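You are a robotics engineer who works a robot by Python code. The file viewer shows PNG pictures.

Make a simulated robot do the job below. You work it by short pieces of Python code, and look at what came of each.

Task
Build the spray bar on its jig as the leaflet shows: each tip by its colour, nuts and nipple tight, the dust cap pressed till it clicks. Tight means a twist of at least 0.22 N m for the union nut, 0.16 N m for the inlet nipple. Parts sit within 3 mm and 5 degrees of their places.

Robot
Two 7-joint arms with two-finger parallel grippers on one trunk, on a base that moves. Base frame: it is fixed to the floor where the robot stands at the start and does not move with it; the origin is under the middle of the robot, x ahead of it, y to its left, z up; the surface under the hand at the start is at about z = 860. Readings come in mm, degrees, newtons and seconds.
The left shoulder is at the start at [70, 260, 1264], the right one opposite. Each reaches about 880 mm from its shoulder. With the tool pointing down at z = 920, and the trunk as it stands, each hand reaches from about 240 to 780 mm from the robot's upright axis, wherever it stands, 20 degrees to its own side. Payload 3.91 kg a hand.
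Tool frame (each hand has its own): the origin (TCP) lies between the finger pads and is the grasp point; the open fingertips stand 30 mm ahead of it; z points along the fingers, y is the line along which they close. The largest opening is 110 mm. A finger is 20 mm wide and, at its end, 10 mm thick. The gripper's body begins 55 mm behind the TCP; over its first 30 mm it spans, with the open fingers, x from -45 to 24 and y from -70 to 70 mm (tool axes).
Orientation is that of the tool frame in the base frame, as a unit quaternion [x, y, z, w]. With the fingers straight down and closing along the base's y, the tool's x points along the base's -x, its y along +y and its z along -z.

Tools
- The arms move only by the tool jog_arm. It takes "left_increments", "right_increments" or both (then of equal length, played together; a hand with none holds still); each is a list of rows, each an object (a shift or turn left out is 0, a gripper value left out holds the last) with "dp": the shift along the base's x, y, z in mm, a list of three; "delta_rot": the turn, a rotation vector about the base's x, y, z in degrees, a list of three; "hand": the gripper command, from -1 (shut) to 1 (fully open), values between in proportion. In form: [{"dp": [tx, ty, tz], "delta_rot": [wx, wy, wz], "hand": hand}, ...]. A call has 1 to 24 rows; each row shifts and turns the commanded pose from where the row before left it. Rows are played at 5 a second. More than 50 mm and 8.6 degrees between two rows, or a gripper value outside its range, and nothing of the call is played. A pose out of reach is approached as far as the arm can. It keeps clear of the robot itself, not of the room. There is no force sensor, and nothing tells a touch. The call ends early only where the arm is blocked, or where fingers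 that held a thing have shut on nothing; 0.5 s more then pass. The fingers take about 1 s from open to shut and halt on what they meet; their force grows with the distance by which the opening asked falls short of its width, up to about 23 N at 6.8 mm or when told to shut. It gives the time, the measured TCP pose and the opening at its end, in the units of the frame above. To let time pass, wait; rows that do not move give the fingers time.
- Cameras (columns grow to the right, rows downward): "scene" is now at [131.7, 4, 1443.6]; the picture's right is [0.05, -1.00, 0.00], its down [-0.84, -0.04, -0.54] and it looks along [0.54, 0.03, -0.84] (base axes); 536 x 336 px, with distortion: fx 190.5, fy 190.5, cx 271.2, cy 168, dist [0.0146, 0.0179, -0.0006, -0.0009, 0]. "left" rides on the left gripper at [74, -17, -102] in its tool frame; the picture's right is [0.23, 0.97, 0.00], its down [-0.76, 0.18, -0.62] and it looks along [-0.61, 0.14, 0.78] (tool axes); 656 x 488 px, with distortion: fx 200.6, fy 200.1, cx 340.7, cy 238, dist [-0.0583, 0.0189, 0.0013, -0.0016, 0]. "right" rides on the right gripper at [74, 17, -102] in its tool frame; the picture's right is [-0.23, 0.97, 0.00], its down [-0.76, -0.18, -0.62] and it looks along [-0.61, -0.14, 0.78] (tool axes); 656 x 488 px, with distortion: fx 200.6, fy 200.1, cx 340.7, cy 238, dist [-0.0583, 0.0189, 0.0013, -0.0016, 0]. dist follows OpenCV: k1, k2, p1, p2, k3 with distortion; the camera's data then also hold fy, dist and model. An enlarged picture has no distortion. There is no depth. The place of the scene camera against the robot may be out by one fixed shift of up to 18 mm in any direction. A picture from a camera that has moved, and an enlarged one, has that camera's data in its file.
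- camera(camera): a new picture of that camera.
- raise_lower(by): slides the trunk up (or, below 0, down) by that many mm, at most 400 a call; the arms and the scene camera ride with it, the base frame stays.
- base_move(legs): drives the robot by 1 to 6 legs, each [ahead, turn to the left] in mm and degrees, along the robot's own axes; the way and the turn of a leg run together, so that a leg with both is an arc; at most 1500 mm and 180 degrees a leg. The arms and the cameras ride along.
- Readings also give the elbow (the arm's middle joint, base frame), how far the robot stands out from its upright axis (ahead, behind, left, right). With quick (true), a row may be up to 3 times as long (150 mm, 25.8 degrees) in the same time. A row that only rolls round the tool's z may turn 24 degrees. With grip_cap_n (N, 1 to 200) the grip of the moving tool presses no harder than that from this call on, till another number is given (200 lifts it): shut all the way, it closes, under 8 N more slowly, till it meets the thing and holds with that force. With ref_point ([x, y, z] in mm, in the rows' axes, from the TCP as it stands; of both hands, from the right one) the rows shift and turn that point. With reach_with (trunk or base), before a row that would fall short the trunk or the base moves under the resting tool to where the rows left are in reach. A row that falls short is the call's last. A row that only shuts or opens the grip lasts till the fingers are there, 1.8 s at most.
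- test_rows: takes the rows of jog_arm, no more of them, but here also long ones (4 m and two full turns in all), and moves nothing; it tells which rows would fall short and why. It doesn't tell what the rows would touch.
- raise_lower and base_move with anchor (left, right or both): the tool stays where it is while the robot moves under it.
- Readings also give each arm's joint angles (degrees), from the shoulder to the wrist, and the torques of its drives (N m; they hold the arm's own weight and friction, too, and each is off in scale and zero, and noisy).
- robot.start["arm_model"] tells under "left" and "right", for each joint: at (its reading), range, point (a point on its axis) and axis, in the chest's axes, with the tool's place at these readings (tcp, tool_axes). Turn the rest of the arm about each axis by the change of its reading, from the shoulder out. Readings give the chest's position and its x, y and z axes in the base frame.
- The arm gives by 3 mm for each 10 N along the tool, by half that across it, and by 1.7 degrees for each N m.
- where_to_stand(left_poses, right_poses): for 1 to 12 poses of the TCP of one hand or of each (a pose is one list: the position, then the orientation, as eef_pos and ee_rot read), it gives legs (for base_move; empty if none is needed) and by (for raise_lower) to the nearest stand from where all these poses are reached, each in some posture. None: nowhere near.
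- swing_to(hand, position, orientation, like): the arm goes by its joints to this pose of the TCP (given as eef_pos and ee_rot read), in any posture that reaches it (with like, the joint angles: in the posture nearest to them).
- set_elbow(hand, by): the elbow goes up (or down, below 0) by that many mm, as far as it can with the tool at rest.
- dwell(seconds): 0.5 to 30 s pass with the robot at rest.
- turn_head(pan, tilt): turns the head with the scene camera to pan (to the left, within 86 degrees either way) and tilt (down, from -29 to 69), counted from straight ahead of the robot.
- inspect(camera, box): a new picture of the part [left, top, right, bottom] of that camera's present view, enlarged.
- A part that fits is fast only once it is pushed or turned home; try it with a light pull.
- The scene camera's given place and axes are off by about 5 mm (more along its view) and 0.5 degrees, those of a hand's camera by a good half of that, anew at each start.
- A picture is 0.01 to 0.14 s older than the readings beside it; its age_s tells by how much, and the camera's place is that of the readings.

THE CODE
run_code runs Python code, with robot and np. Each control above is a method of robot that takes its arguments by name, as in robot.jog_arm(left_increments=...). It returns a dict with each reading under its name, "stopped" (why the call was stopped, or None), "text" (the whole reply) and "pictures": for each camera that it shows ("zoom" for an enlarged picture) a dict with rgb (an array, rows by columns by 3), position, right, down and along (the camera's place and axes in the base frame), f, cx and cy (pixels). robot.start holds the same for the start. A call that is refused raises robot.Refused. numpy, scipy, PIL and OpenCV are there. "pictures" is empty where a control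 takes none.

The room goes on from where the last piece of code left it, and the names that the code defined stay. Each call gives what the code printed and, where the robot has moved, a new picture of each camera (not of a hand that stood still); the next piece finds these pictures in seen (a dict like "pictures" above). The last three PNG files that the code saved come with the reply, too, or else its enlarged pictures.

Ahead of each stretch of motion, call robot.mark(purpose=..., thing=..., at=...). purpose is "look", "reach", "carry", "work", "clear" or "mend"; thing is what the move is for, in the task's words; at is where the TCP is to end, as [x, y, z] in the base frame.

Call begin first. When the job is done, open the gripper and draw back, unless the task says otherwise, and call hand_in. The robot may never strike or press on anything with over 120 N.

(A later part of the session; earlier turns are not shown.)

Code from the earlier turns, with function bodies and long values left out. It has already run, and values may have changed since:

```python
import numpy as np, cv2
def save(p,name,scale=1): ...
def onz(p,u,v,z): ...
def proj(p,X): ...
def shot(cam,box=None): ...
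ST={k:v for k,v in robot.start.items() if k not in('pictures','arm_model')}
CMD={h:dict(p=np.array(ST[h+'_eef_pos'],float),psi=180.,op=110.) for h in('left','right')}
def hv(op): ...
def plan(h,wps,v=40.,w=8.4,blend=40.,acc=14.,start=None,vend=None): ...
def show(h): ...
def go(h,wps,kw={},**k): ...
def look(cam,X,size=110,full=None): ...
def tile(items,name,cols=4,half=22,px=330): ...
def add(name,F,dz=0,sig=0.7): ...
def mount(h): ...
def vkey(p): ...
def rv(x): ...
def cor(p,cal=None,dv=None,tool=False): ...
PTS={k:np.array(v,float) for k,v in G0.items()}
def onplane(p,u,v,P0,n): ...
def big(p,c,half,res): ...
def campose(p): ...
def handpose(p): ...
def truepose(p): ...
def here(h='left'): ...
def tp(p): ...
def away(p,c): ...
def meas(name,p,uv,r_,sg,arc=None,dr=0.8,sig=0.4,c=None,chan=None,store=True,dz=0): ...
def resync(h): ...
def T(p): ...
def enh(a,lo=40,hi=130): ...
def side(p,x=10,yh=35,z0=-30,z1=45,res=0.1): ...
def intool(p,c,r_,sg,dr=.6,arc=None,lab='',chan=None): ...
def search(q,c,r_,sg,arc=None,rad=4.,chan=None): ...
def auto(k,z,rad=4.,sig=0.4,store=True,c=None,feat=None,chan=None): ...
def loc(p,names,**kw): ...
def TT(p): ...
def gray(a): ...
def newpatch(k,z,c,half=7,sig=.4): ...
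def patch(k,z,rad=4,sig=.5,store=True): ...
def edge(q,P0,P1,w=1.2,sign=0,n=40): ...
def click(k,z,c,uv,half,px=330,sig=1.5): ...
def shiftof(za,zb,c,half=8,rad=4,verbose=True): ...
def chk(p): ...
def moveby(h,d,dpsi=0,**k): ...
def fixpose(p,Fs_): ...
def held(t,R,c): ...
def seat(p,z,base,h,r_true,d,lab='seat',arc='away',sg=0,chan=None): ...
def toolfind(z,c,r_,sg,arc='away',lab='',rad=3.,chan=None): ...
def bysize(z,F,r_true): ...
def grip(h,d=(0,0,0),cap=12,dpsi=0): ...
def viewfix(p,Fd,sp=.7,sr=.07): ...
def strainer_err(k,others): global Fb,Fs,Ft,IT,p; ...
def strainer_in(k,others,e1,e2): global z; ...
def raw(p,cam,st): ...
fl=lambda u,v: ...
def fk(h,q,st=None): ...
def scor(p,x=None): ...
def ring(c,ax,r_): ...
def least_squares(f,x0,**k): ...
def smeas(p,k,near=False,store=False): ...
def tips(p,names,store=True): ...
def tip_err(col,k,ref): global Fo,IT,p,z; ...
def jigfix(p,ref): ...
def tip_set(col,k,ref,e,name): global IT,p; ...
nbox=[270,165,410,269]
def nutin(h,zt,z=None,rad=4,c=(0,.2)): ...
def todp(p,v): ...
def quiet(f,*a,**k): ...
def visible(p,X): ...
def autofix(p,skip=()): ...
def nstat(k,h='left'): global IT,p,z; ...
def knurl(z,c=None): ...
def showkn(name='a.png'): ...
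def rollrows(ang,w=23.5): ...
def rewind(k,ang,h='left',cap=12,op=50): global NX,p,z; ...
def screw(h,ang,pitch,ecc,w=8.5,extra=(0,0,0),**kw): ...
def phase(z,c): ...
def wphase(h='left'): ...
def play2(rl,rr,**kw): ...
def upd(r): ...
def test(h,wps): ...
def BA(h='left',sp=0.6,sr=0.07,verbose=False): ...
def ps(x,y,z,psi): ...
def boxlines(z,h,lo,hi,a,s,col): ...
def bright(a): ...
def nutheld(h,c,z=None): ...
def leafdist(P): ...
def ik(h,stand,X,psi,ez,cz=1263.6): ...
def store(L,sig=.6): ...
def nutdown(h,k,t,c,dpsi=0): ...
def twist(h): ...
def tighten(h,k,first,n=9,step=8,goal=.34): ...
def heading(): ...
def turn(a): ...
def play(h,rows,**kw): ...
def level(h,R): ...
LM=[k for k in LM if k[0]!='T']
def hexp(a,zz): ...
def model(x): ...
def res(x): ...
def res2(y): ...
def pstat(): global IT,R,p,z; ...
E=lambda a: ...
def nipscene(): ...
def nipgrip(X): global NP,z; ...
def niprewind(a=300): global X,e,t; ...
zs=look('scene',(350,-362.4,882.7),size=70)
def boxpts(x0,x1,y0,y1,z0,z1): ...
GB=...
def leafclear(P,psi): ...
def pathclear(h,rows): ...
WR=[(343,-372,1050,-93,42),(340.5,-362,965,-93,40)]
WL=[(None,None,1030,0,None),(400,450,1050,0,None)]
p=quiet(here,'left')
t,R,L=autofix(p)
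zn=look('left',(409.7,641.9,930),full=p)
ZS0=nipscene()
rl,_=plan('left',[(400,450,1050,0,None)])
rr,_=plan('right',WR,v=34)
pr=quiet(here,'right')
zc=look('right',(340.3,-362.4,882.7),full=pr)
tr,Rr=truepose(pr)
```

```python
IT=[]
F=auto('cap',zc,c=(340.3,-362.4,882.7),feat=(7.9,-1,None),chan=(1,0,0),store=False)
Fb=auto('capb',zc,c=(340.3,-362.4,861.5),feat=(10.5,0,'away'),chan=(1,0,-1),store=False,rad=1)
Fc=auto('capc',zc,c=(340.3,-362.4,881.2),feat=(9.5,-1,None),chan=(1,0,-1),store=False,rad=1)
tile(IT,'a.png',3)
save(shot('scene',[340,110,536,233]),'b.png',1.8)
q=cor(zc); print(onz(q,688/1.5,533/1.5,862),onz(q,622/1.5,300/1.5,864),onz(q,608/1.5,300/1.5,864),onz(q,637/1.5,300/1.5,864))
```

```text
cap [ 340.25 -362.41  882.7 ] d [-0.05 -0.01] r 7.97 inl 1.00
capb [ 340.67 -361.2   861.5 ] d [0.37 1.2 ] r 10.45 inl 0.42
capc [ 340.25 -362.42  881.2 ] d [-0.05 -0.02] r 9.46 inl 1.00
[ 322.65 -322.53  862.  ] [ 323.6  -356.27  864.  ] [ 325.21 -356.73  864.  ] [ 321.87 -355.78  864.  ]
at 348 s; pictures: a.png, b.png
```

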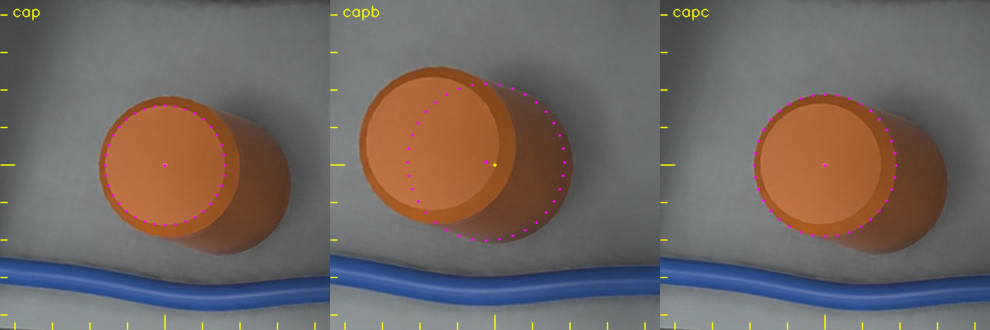

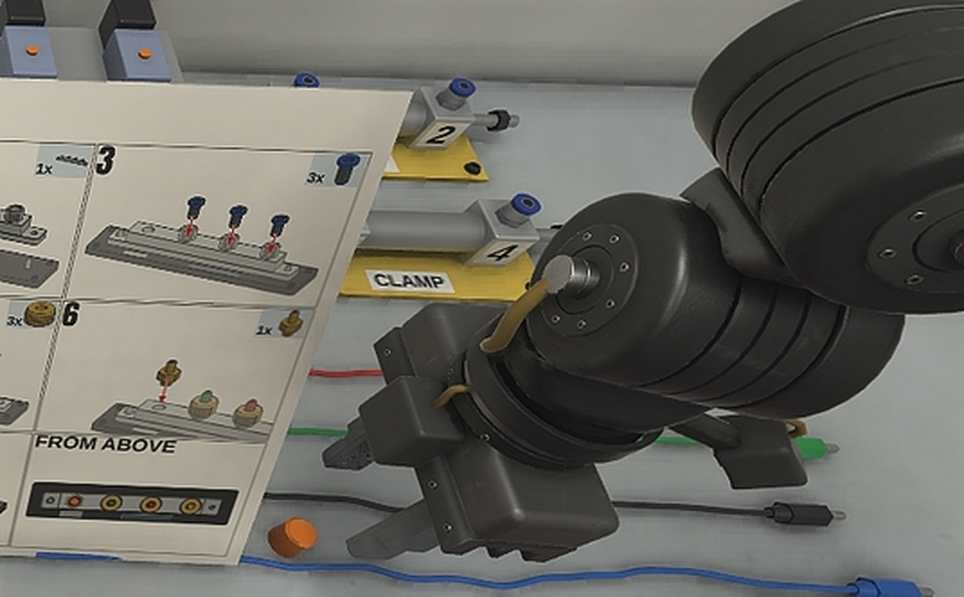

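```python
go('right',[(341.6,-362.2,940,None,38),(341.6,-362.2,900.8,None,34)],v=20,acc=7,blend=8)
IT=[]; pr=quiet(here,'right'); tr,Rr=truepose(pr); z=shot('right',nbox)
F=toolfind(z,(0,0,882.7-tr[2]),7.97,-1,arc=None,chan=(1,0,0)); X=bysize(z,F,7.97); print(tr,X,held(tr,Rr,F['c']),held(tr,Rr,X)); save(z,'a.png',1.5); save(shot('scene',[340,130,500,230]),'b.png',1.8)
```

```text
right t=350.3 pos [ 340.3 -363.2  898.3] psi -92.92 tilt [ 0.16 -0.  ] open 35.3 | cmd [ 341.6 -362.2  900.8] -93.00 
   q [93.6, 58.6, -122.9, 132.6, -65.9, -18.3, 72.3] tq [15.39, -0.54, 4.28, 1.24, 0.0, 0.09, -0.08] elbow [287.1, -570.3, 1260.1] chest [0.2, 0.6, 1265.5]
 [  2.    -0.99 -15.35] r 8.95 inl 0.58
[ 340.11 -362.93  898.05] [ 9.92 -3.12 -2.02] [ 339.05 -364.88  882.7 ] [ 336.49 -372.69  896.02]
at 350 s; pictures: scene, right, a.png, b.png
```

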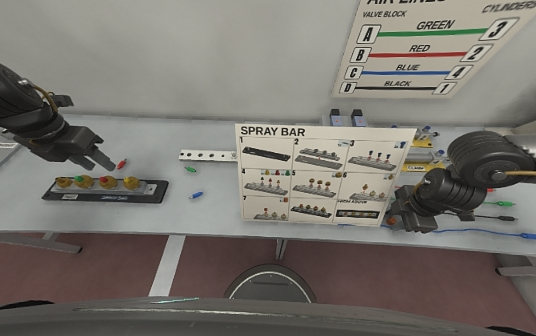

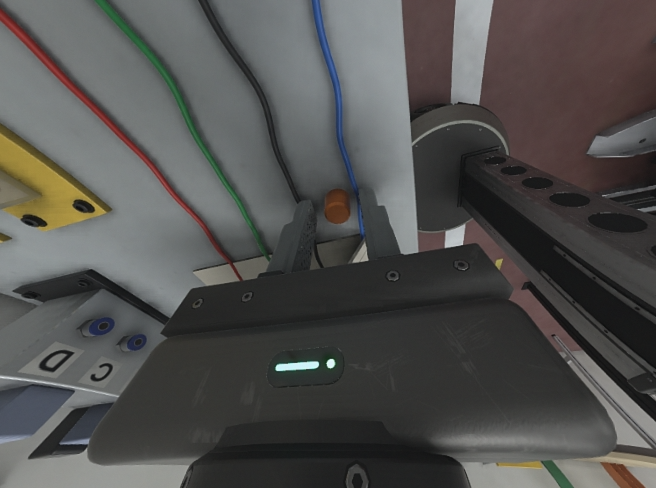

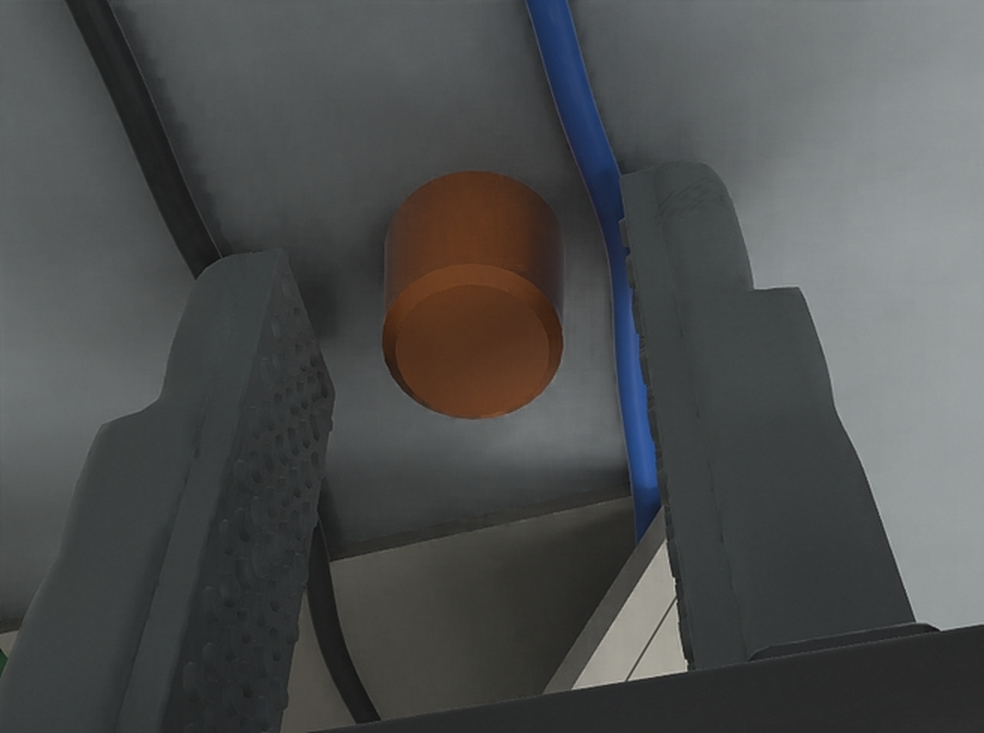

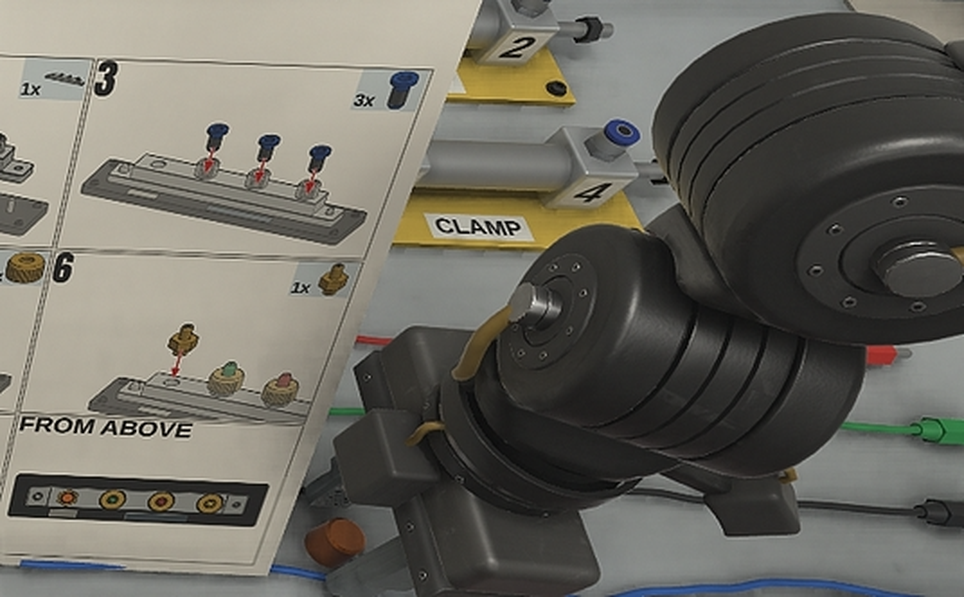

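```python
ORG=(1,0,-1)
def capin(z,ztop,c=(0,0)):
    q=TT(z); a=away(q,np.array([c[0],c[1],ztop]))
    Ft=toolfind(z,(c[0],c[1],ztop-1.5),9.46,-1,arc=(a,88),chan=ORG,lab='shoulder',rad=2.5)
    Fb=toolfind(z,(c[0],c[1],ztop-21.2),10.5,-1,arc=(a+180,80),chan=ORG,lab='rim',rad=2.5)
    return Ft,Fb
IT=[]
Ft,Fb=capin(z,882.7-tr[2]); tile(IT,'a.png',2)
```

```text
shoulder [  0.78  -0.68 -16.85] r 9.36 inl 0.94
rim [  0.6   -0.62 -36.55] r 10.35 inl 0.96
at 350 s; pictures: a.png
```

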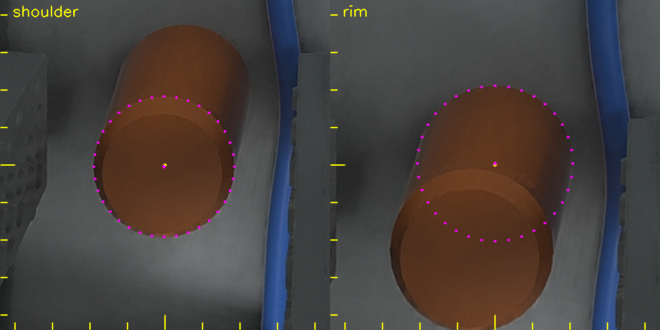

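```python
grip('right',cap=200)
IT=[]; z=shot('right',nbox); Ft,Fb=capin(z,-16.2); tile(IT,'a.png',2); save(z,'b.png',1.5)
WU=[(341.6,-363,960,None,None),(346,-378,1060,-90,None),(441.7,-428,1186,-80,None)]
rr,_=plan('right',WU,v=34); print(pathclear('right',rr)); print(test('right',WU))
```

```text
gripped 18.5 [14.49, -1.33, 4.16, 1.53, 0.07, 0.03, -0.05]
shoulder [  0.01  -0.14 -17.7 ] r 9.44 inl 0.53
rim [ -0.1   -0.11 -37.4 ] r 10.45 inl 0.79
[16.5 17.9 21.1 32.5 41.  50.2 57.5 63.9 70.9 78.5 86.2 90.8]
every row is in reach
True
at 351 s; pictures: scene, right, a.png, b.png
```

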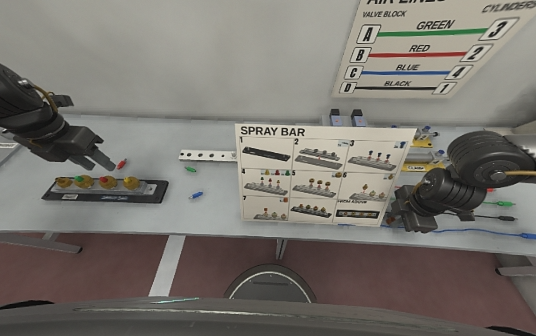

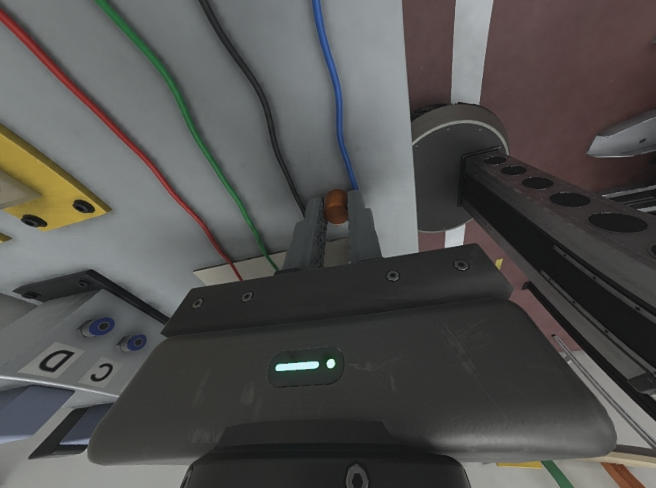

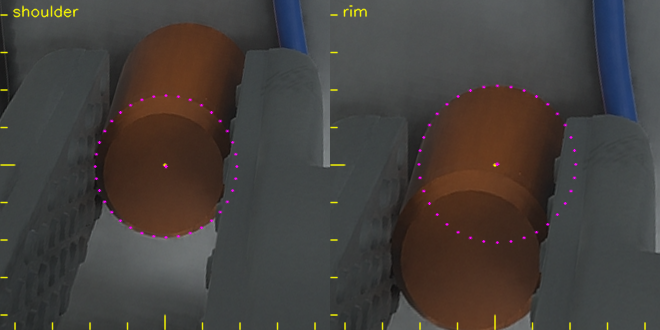

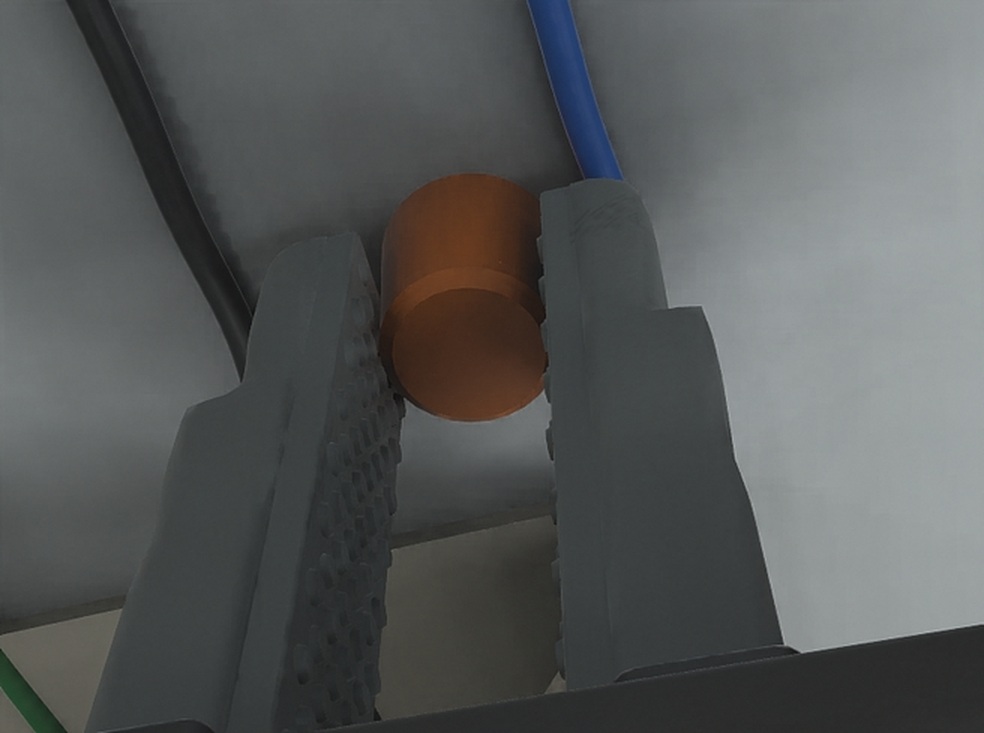

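```python
robot.mark(purpose='carry',thing='dust cap',at=[409.5,641.8,962.0])
go('right',WU,v=34)
assert 17.5<ST['right_opening']<19.5 and ST['right_eef_pos'][2]>1180
IT=[]; z=shot('right',nbox); Ft,Fb=capin(z,-16.2); save(z,'b.png',1.5); print(ST['stands out'])
assert abs(Fb['c'][0])<1.5
turn(85.5)
```

```text
right t=353.9 pos [ 441.3 -429.7 1183.2] psi -79.61 tilt [-0.18  0.15] open 18.5 | cmd [ 441.7 -428.  1186. ] -80.00 
   q [145.8, 52.2, -135.9, 111.6, -80.7, 29.6, 38.1] tq [14.72, -10.5, 5.62, -3.17, 0.16, -0.06, 0.01] elbow [225.7, -548.1, 1456.8] chest [0.2, 0.3, 1265.0]
shoulder [ -0.07  -0.11 -17.7 ] r 9.39 inl 0.65
rim [ -0.03  -0.12 -37.4 ] r 10.42 inl 0.76
[504.0, 284.0, 677.0, 629.0]
base [-0.3, 2.2, 86.0] turned 86.43
left t=358.3 pos [-425.3  429.2 1045.4] psi 86.44 tilt [-0.17 -0.32] open 42.3 | cmd [-425.27  426.49 1048.9 ] 86.43 
   q [123.3, 67.3, -124.1, 121.3, -81.4, 9.1, -38.9] tq [12.39, -6.59, 6.93, -2.62, 0.11, -0.28, -0.09] elbow [-584.5, 260.6, 1341.9] chest [-0.3, 0.5, 1265.0]
right t=358.3 pos [ 454.9  414.2 1183.8] psi 6.77 tilt [-0.23 -0.01] open 18.5 | cmd [ 453.23  414.71 1186.6 ] 6.43 
   q [145.7, 52.2, -135.8, 111.5, -80.8, 29.5, 38.1] tq [14.58, -10.21, 5.13, -3.71, 0.07, -0.06, -0.09] elbow [560.8, 193.5, 1458.3] chest [-0.3, 0.5, 1265.0]
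at 358 s; pictures: scene, right, left, b.png
```

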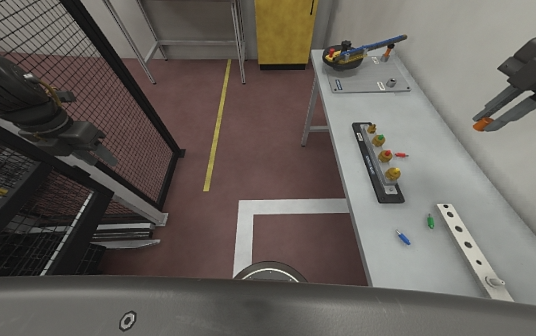

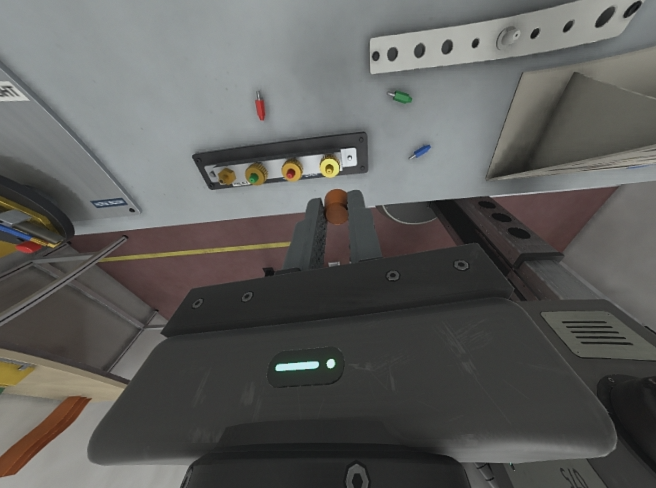

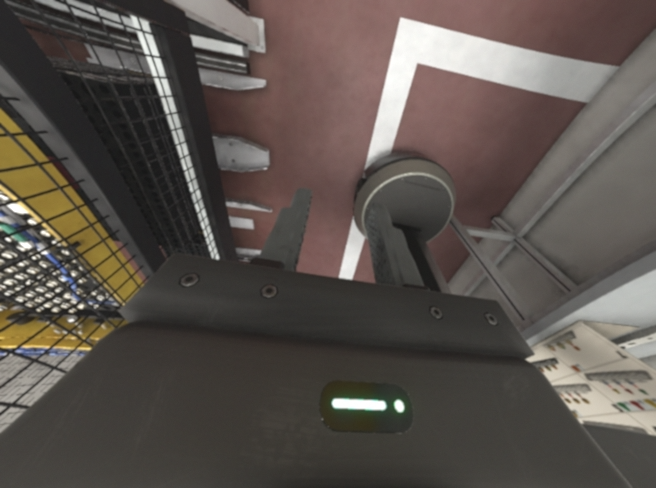

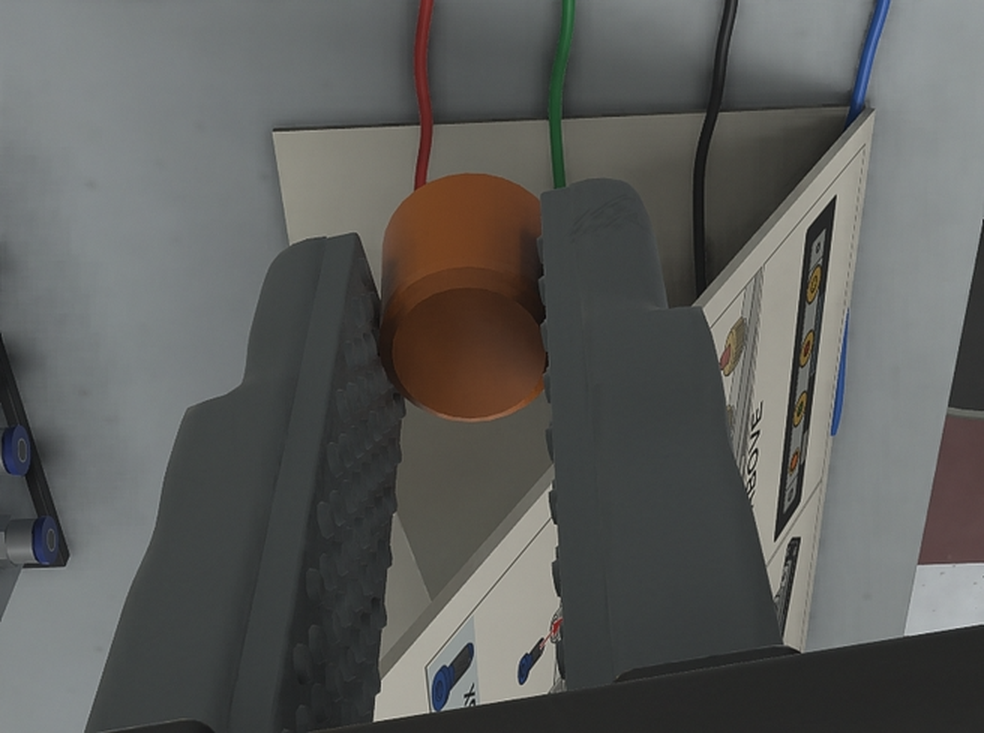

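```python
IT=[]; p=quiet(here,'right'); t,R,L=autofix(p); print(t,list(L),t-CMD['right']['p'])
W=[(409,641.8,1040,48,None),(409,642.3,1003,52,None)]
assert test('right',W+[(409,642.3,940,52,None)])
go('right',W)
IT=[]; p=quiet(here,'right'); t,R,L=autofix(p); print(t,np.degrees(R[:2,2]),list(L),t-CMD['right']['p']); IT=[]
zn=look('right',(409.5,641.8,936),full=p); Fn=auto('NT',zn,c=(409.5,641.8,936.4),feat=(3.6,1,None),store=False); save(zn,'a.png',1.5)
z=shot('right',nbox); Ft,Fb=capin(z,-16.2); print('rim',held(t,R,Fb['c']))
save(look('scene',(409.5,641.8,945),size=50),'b.png',1.8)
```

```text
[ 455.72  414.13 1184.04] ['jsc1', 'jsc2', 'jsc3', 'jsc4', 'pinS', 'tsc'] [ 2.49 -0.58 -2.56]
every row is in reach
right t=360.9 pos [411.2 642.3 998.9] psi 52.31 tilt [-0.05  0.1 ] open 18.5 | cmd [ 409.   642.3 1003. ] 52.00 
   q [101.5, 22.2, -130.3, 50.3, -67.8, 30.7, -25.7] tq [26.91, -1.05, 2.51, -3.68, 0.19, 0.06, -0.06] elbow [407.0, 400.6, 1316.0] chest [0.8, 0.4, 1263.8]
[410.95 641.52 999.91] [-0.02  0.03] ['jsc3', 'jsc4'] [ 1.95 -0.78 -3.09]
NT [409.42 641.43 936.4 ] d [-0.08 -0.37] r 3.59 inl 0.59
shoulder [ -0.41  -0.07 -17.7 ] r 9.12 inl 0.66
rim [  0.03  -0.1  -37.4 ] r 10.34 inl 0.55
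rim [411.03 641.51 962.51]
at 361 s; pictures: scene, right, a.png, b.png
```

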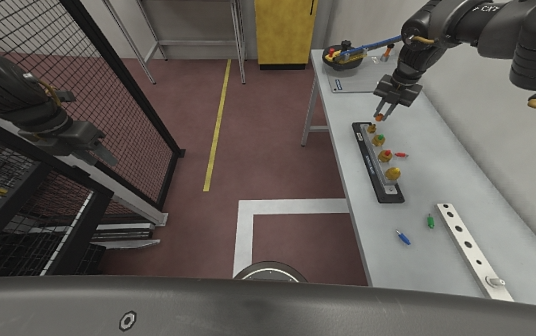

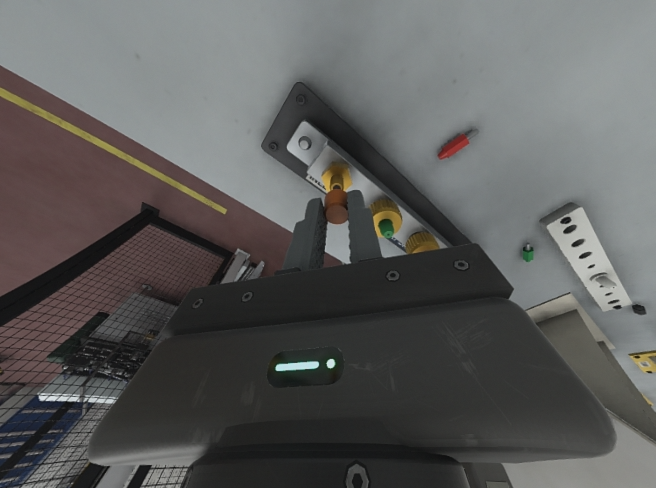

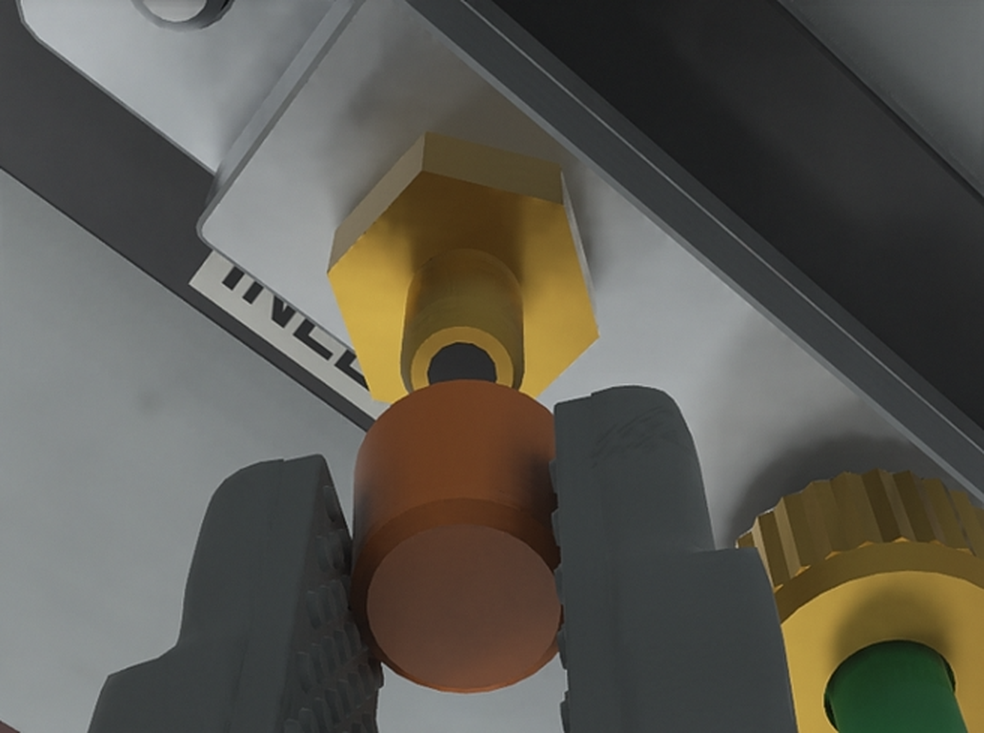

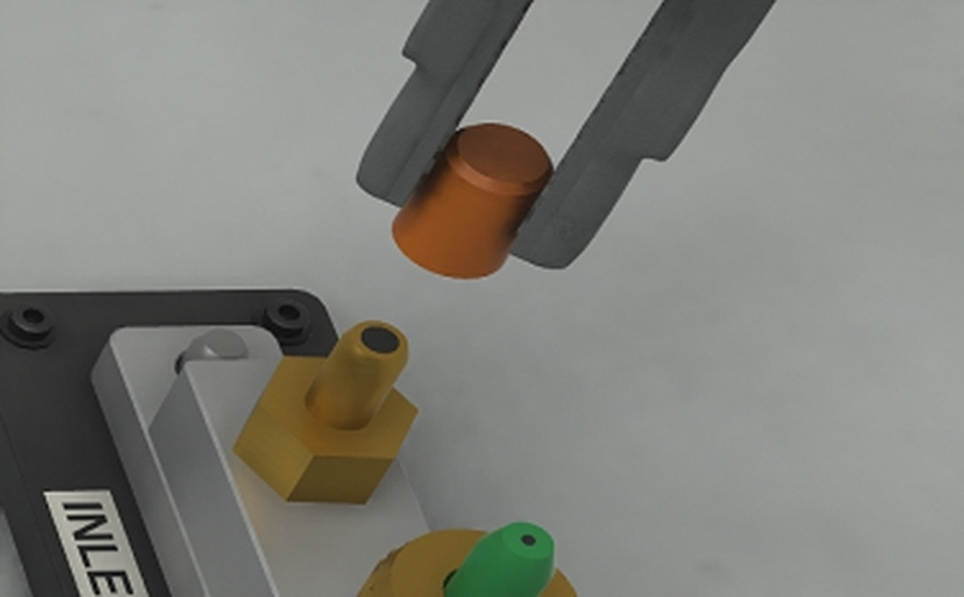

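```python
PTS['NT']=np.array([409.42,641.55,936.4])
def cstat(ztop=-16.2):
    global p,z,IT,R,zs
    IT=[]; p=quiet(here,'right'); t,R,L=autofix(p); z=shot('right',nbox); IT=[]
    F=quiet(toolfind,z,(0,-.1,ztop),7.97,-1,arc=None,chan=(0,0,1),rad=2)
    print('tcp',t,'rim(nominal)-barb top',held(t,R,(0,-.12,-37.4))-PTS['NT'],'true-cmd',t-CMD['right']['p'],'tilt',np.degrees(R[:2,2]),list(L),'\n  cap top in tool',F['c'],'r %.2f inl %.2f'%(F['r'],F['inl']),'tq',ST['right_joint torques'],'op',ST['right_opening'],'meas',ST['right_eef_pos'])
    zs=look('scene',(409.5,641.8,935),size=40); save(z,'a.png',1.5); save(zs,'b.png',1.8); return t,F
c0=CMD['right']['p']
go('right',[(c0[0]-1.6,c0[1],992,None,None),(None,None,979.5,None,None)],v=10,acc=4,blend=4)
t,F=cstat()
```

```text
right t=362.2 pos [410.2 641.3 976.2] psi 52.31 tilt [0. 0.] open 18.5 | cmd [407.4 642.3 979.5] 52.00 
   q [99.0, 22.2, -129.8, 49.8, -66.1, 29.4, -25.0] tq [27.35, -0.71, 3.07, -3.42, 0.17, -0.05, 0.03] elbow [410.3, 404.1, 1300.7] chest [0.7, 0.4, 1263.8]
tcp [409.29 641.3  976.39] rim(nominal)-barb top [-0.07 -0.37  2.59] true-cmd [ 1.89 -1.   -3.11] tilt [-0.05 -0.06] ['jsc3', 'jsc4'] 
  cap top in tool [ -0.01  -0.1  -16.2 ] r 7.94 inl 0.72 tq [27.35, -0.71, 3.07, -3.42, 0.17, -0.05, 0.03] op 18.5 meas [410.2, 641.3, 976.2]
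at 362 s; pictures: scene, right, a.png, b.png
```

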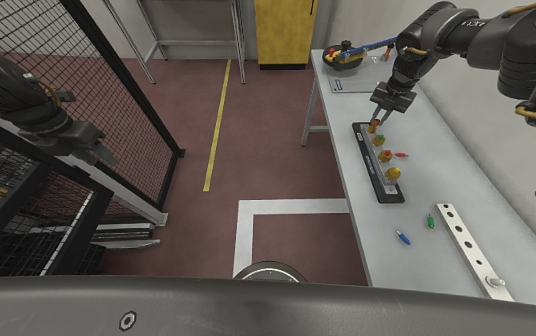

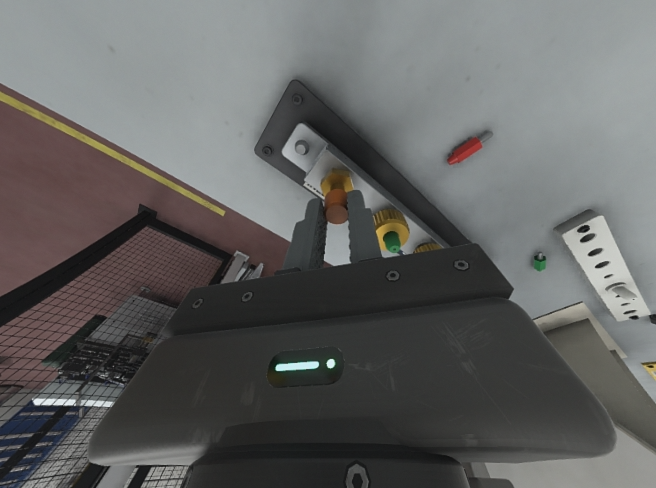

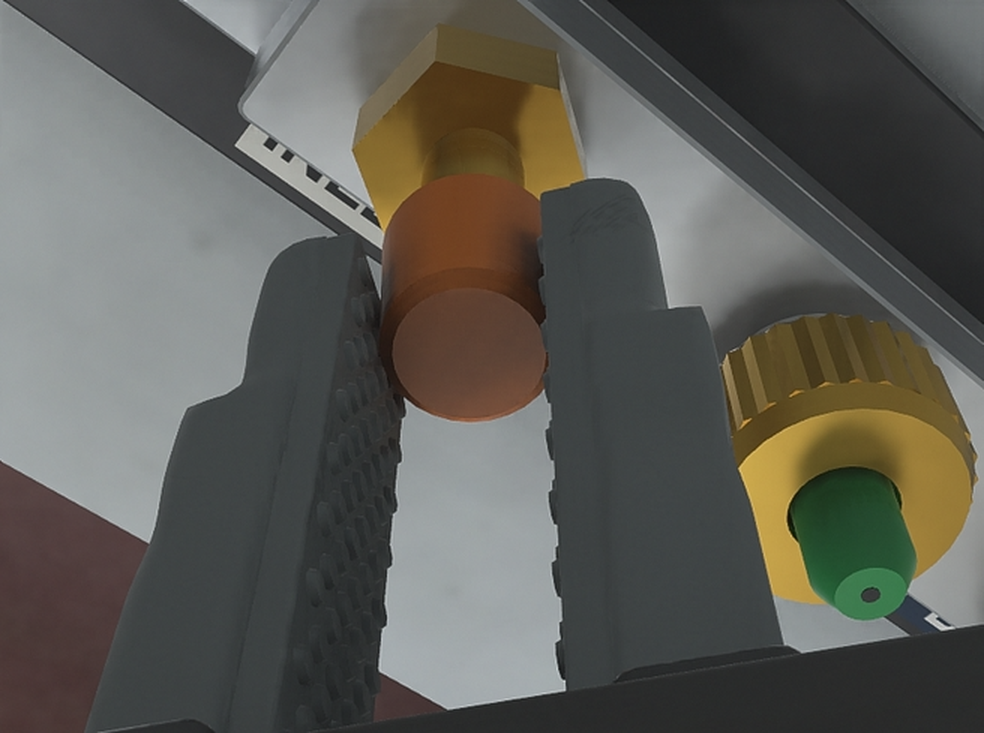

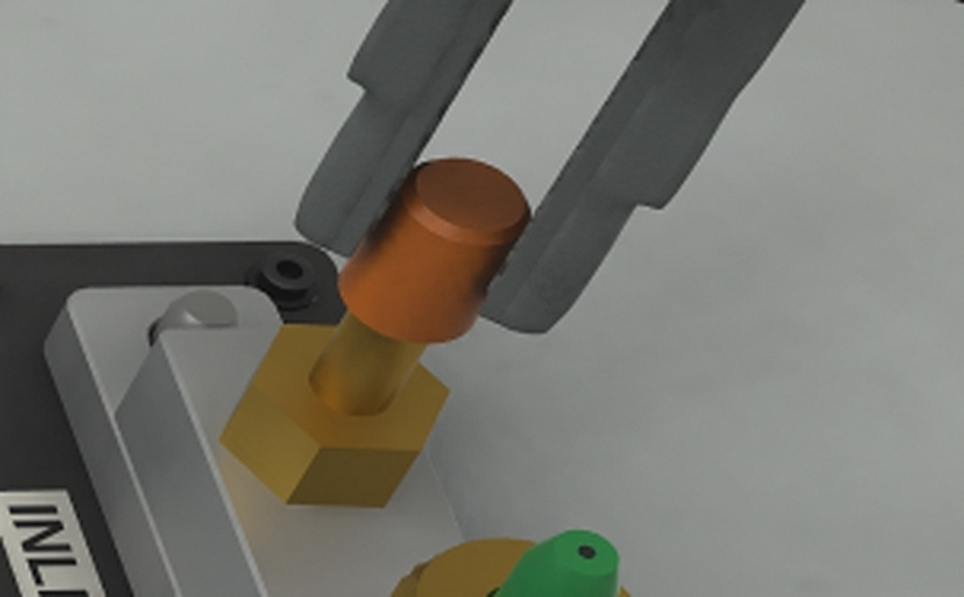

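```python
play('right',[{'dp':[0,.3,-2]},{'dp':[0,0,-3]},{'dp':[0,0,-4]},{'dp':[0,0,-3.5]},{'dp':[0,0,-2]}])
t,F=cstat()
```

```text
tcp [410.06 641.89 962.39] rim(nominal)-barb top [  0.63   0.17 -11.41] true-cmd [ 2.66 -0.71 -2.61] tilt [-0.17 -0.15] ['jsc3', 'jsc4', 'tsc'] 
  cap top in tool [ -0.02  -0.09 -16.2 ] r 7.94 inl 0.72 tq [26.7, -0.2, 1.99, -4.13, -0.04, -0.51, -0.01] op 18.5 meas [411.6, 641.6, 960.7]
at 364 s; pictures: scene, right, a.png, b.png
```

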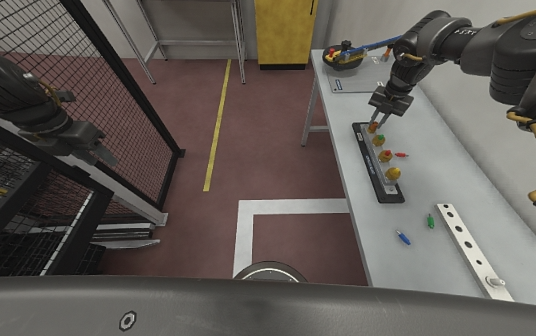

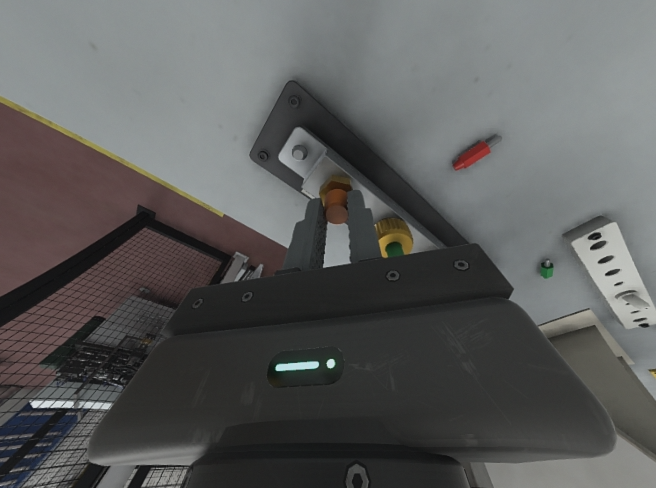

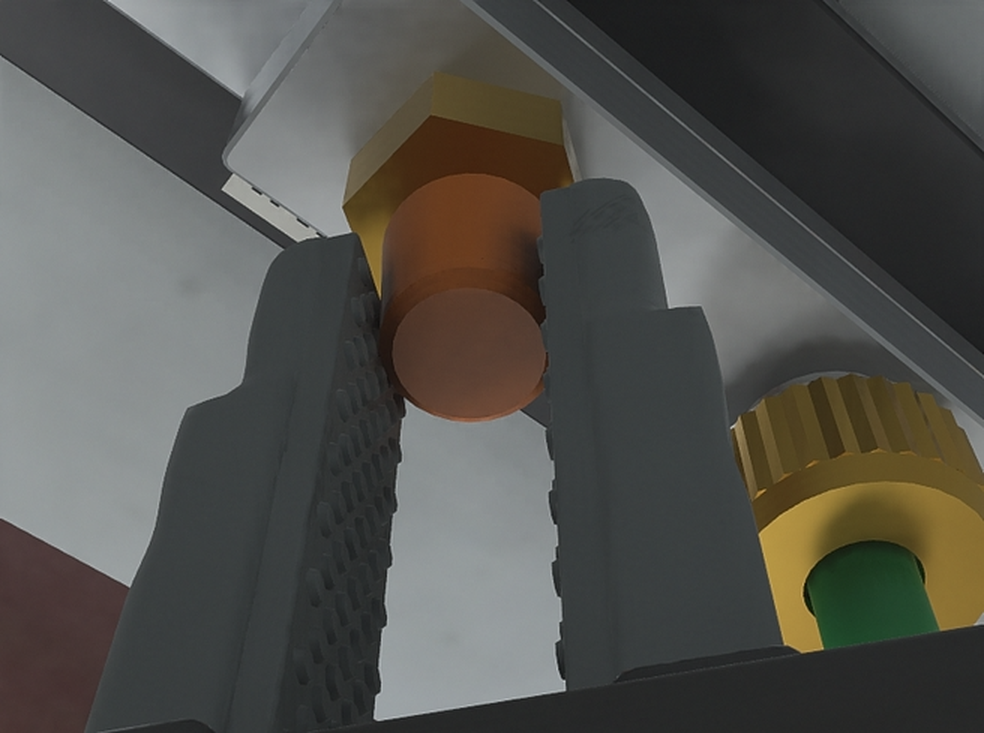

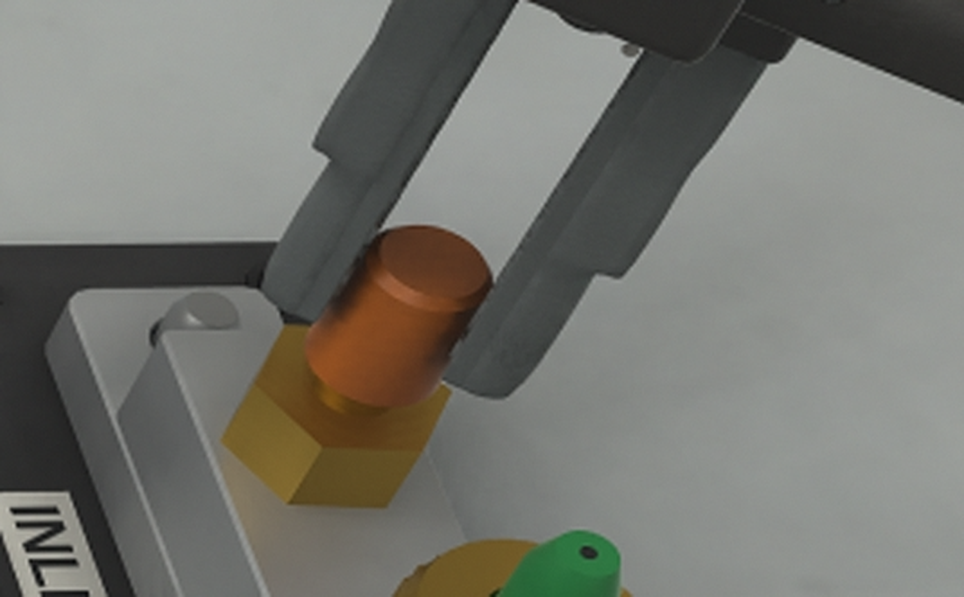

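```python
robot.mark(purpose='work',thing='dust cap',at=[409.5,641.7,955.0])
play('right',[{'dp':[-.5,0,-1.5]},{'dp':[-.3,0,-2.2]},{'dp':[0,0,-2.2]},{'dp':[0,0,-1.3]}])
t,F=cstat()
```

```text
tcp [409.61 641.57 957.69] rim(nominal)-barb top [  0.36   0.02 -16.11] true-cmd [ 3.01 -1.03 -0.11] tilt [0.11 0.11] ['jsc3', 'jsc4'] 
  cap top in tool [ -0.02  -0.1  -16.2 ] r 7.95 inl 0.69 tq [23.31, -0.87, 1.72, -2.39, -0.17, 0.23, -0.05] op 18.5 meas [409.5, 642.7, 957.2]
at 365 s; pictures: scene, right, a.png, b.png
```

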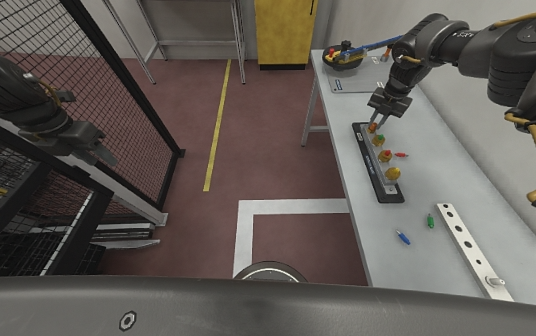

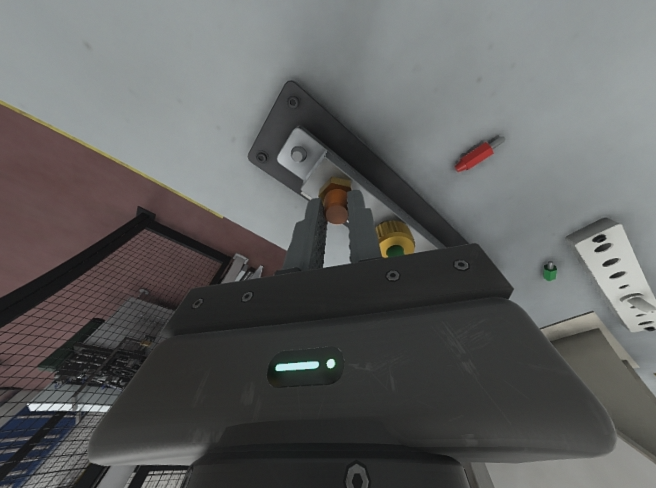

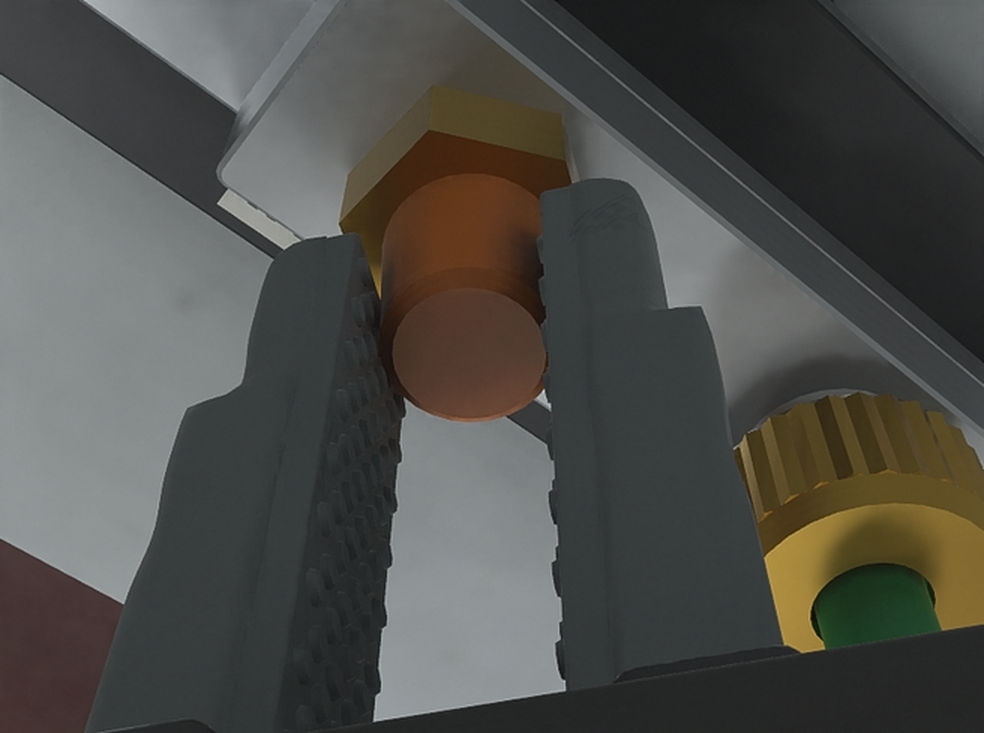

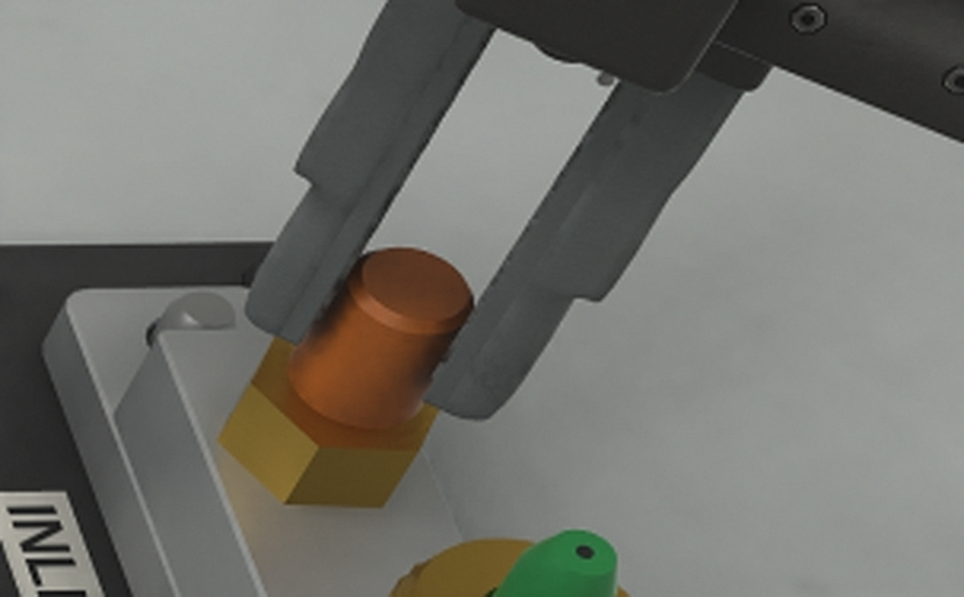

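```python
def capscene(zs):
    from scipy import ndimage as ni
    rgb=zs['rgb'].astype(float); r,g,b=rgb[...,0],rgb[...,1],rgb[...,2]
    G=(g>r+25)&(g>b+15); lab,n=ni.label(G); k=np.argmax(ni.sum(G,lab,range(1,n+1)))+1; G=lab==k; hole=ni.binary_fill_holes(G)&~G; gv,gu=ni.center_of_mass(hole)
    O=ni.binary_opening((r>1.45*g)&(r>50),iterations=2); lab,n=ni.label(O); k=np.argmax(ni.sum(O,lab,range(1,n+1)))+1; O=lab==k
    w=O.sum(1); v0=np.nonzero(w)[0][0]; top=np.interp(40,w[v0:v0+20]+np.arange(20)*1e-3,np.arange(v0,v0+20))
    print('   scene: cap top row - green tip row %.1f px'%((top-gv)*1.8)); return (top-gv)*1.8
CS=[capscene(zs)]
play('right',[{'dp':[0,0,-1]},{'dp':[0,0,-1.5]},{'dp':[0,0,-1.5]},{'dp':[0,0,-1]}])
t,F=cstat(); CS.append(capscene(zs))
```

```text
scene: cap top row - green tip row -292.4 px
tcp [409.35 641.59 956.85] rim(nominal)-barb top [  0.12   0.12 -16.95] true-cmd [ 2.75 -1.01  4.05] tilt [0.14 0.23] ['jsc3', 'jsc4', 'tsc'] 
  cap top in tool [  0.02  -0.1  -16.2 ] r 7.95 inl 0.70 tq [19.02, -1.35, 1.49, -1.25, 0.01, 0.34, -0.02] op 18.5 meas [409.2, 641.8, 956.3]
   scene: cap top row - green tip row -288.2 px
at 366 s; pictures: scene, a.png, b.png
```

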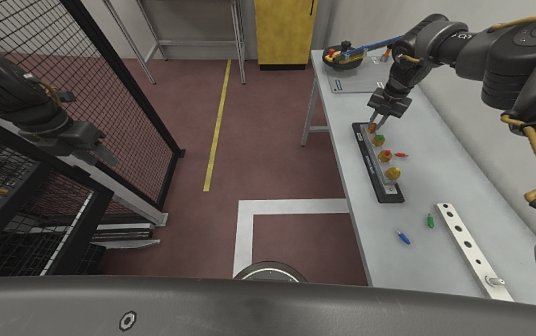

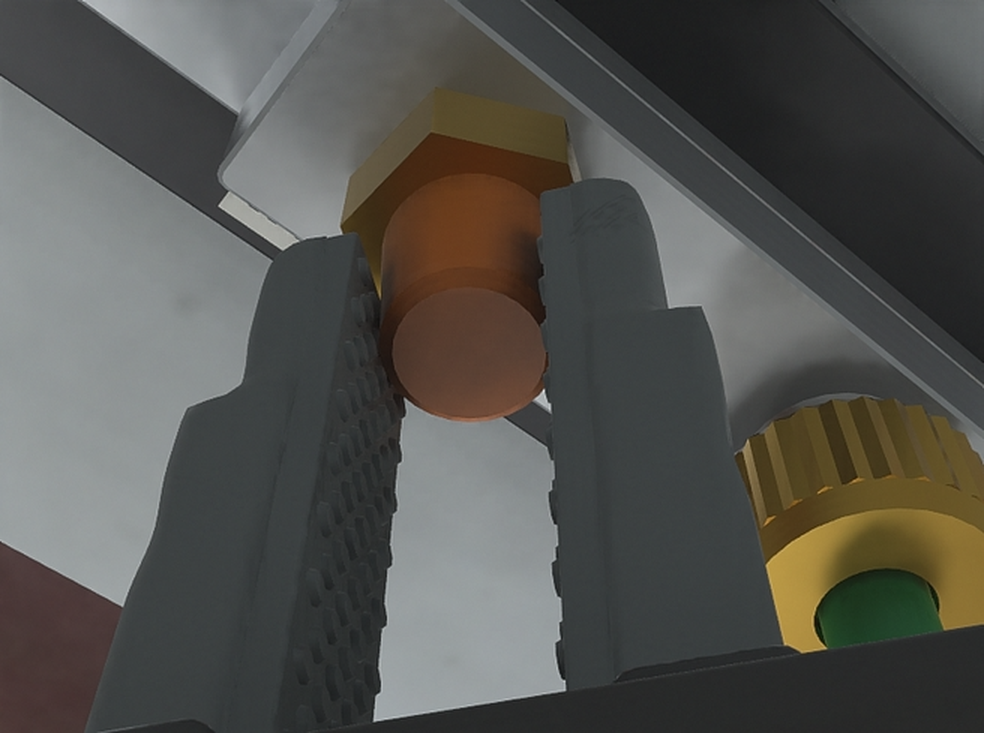

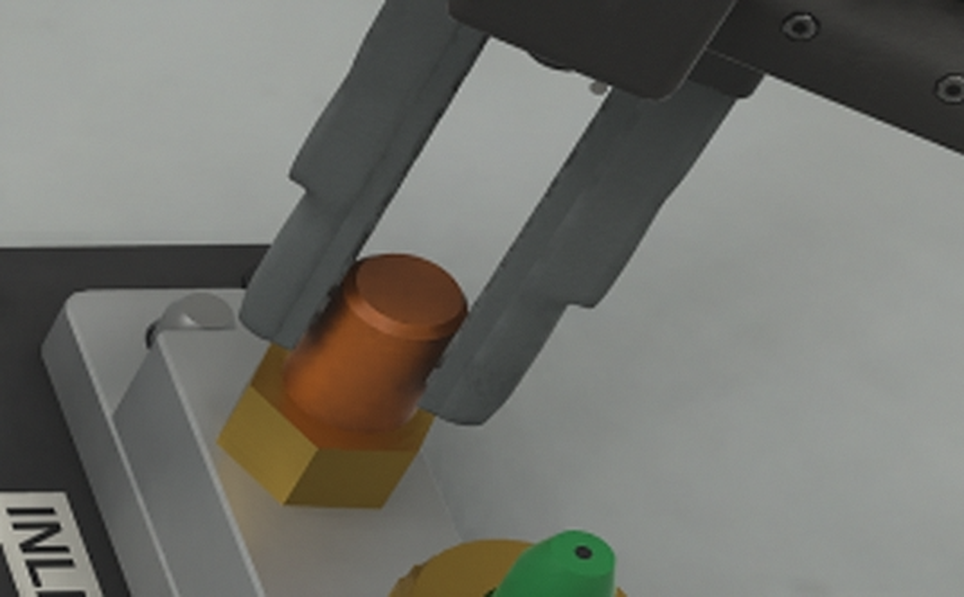

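```python
play('right',[{'dp':[0,0,-1]},{'dp':[0,0,-1.5]},{'dp':[0,0,-1.5]},{'dp':[0,0,-.5]}])
t,F=cstat(); CS.append(capscene(zs))
```

```text
tcp [409.38 641.62 956.72] rim(nominal)-barb top [  0.16   0.15 -17.08] true-cmd [ 2.78 -0.98  8.42] tilt [0.16 0.23] ['jsc3', 'jsc4', 'tsc'] 
  cap top in tool [  0.03  -0.11 -16.2 ] r 7.96 inl 0.72 tq [14.34, -1.9, 0.6, -0.76, 0.44, 0.21, -0.03] op 18.5 meas [409.2, 641.8, 956.2]
   scene: cap top row - green tip row -287.2 px
at 366 s; pictures: scene, a.png, b.png
```

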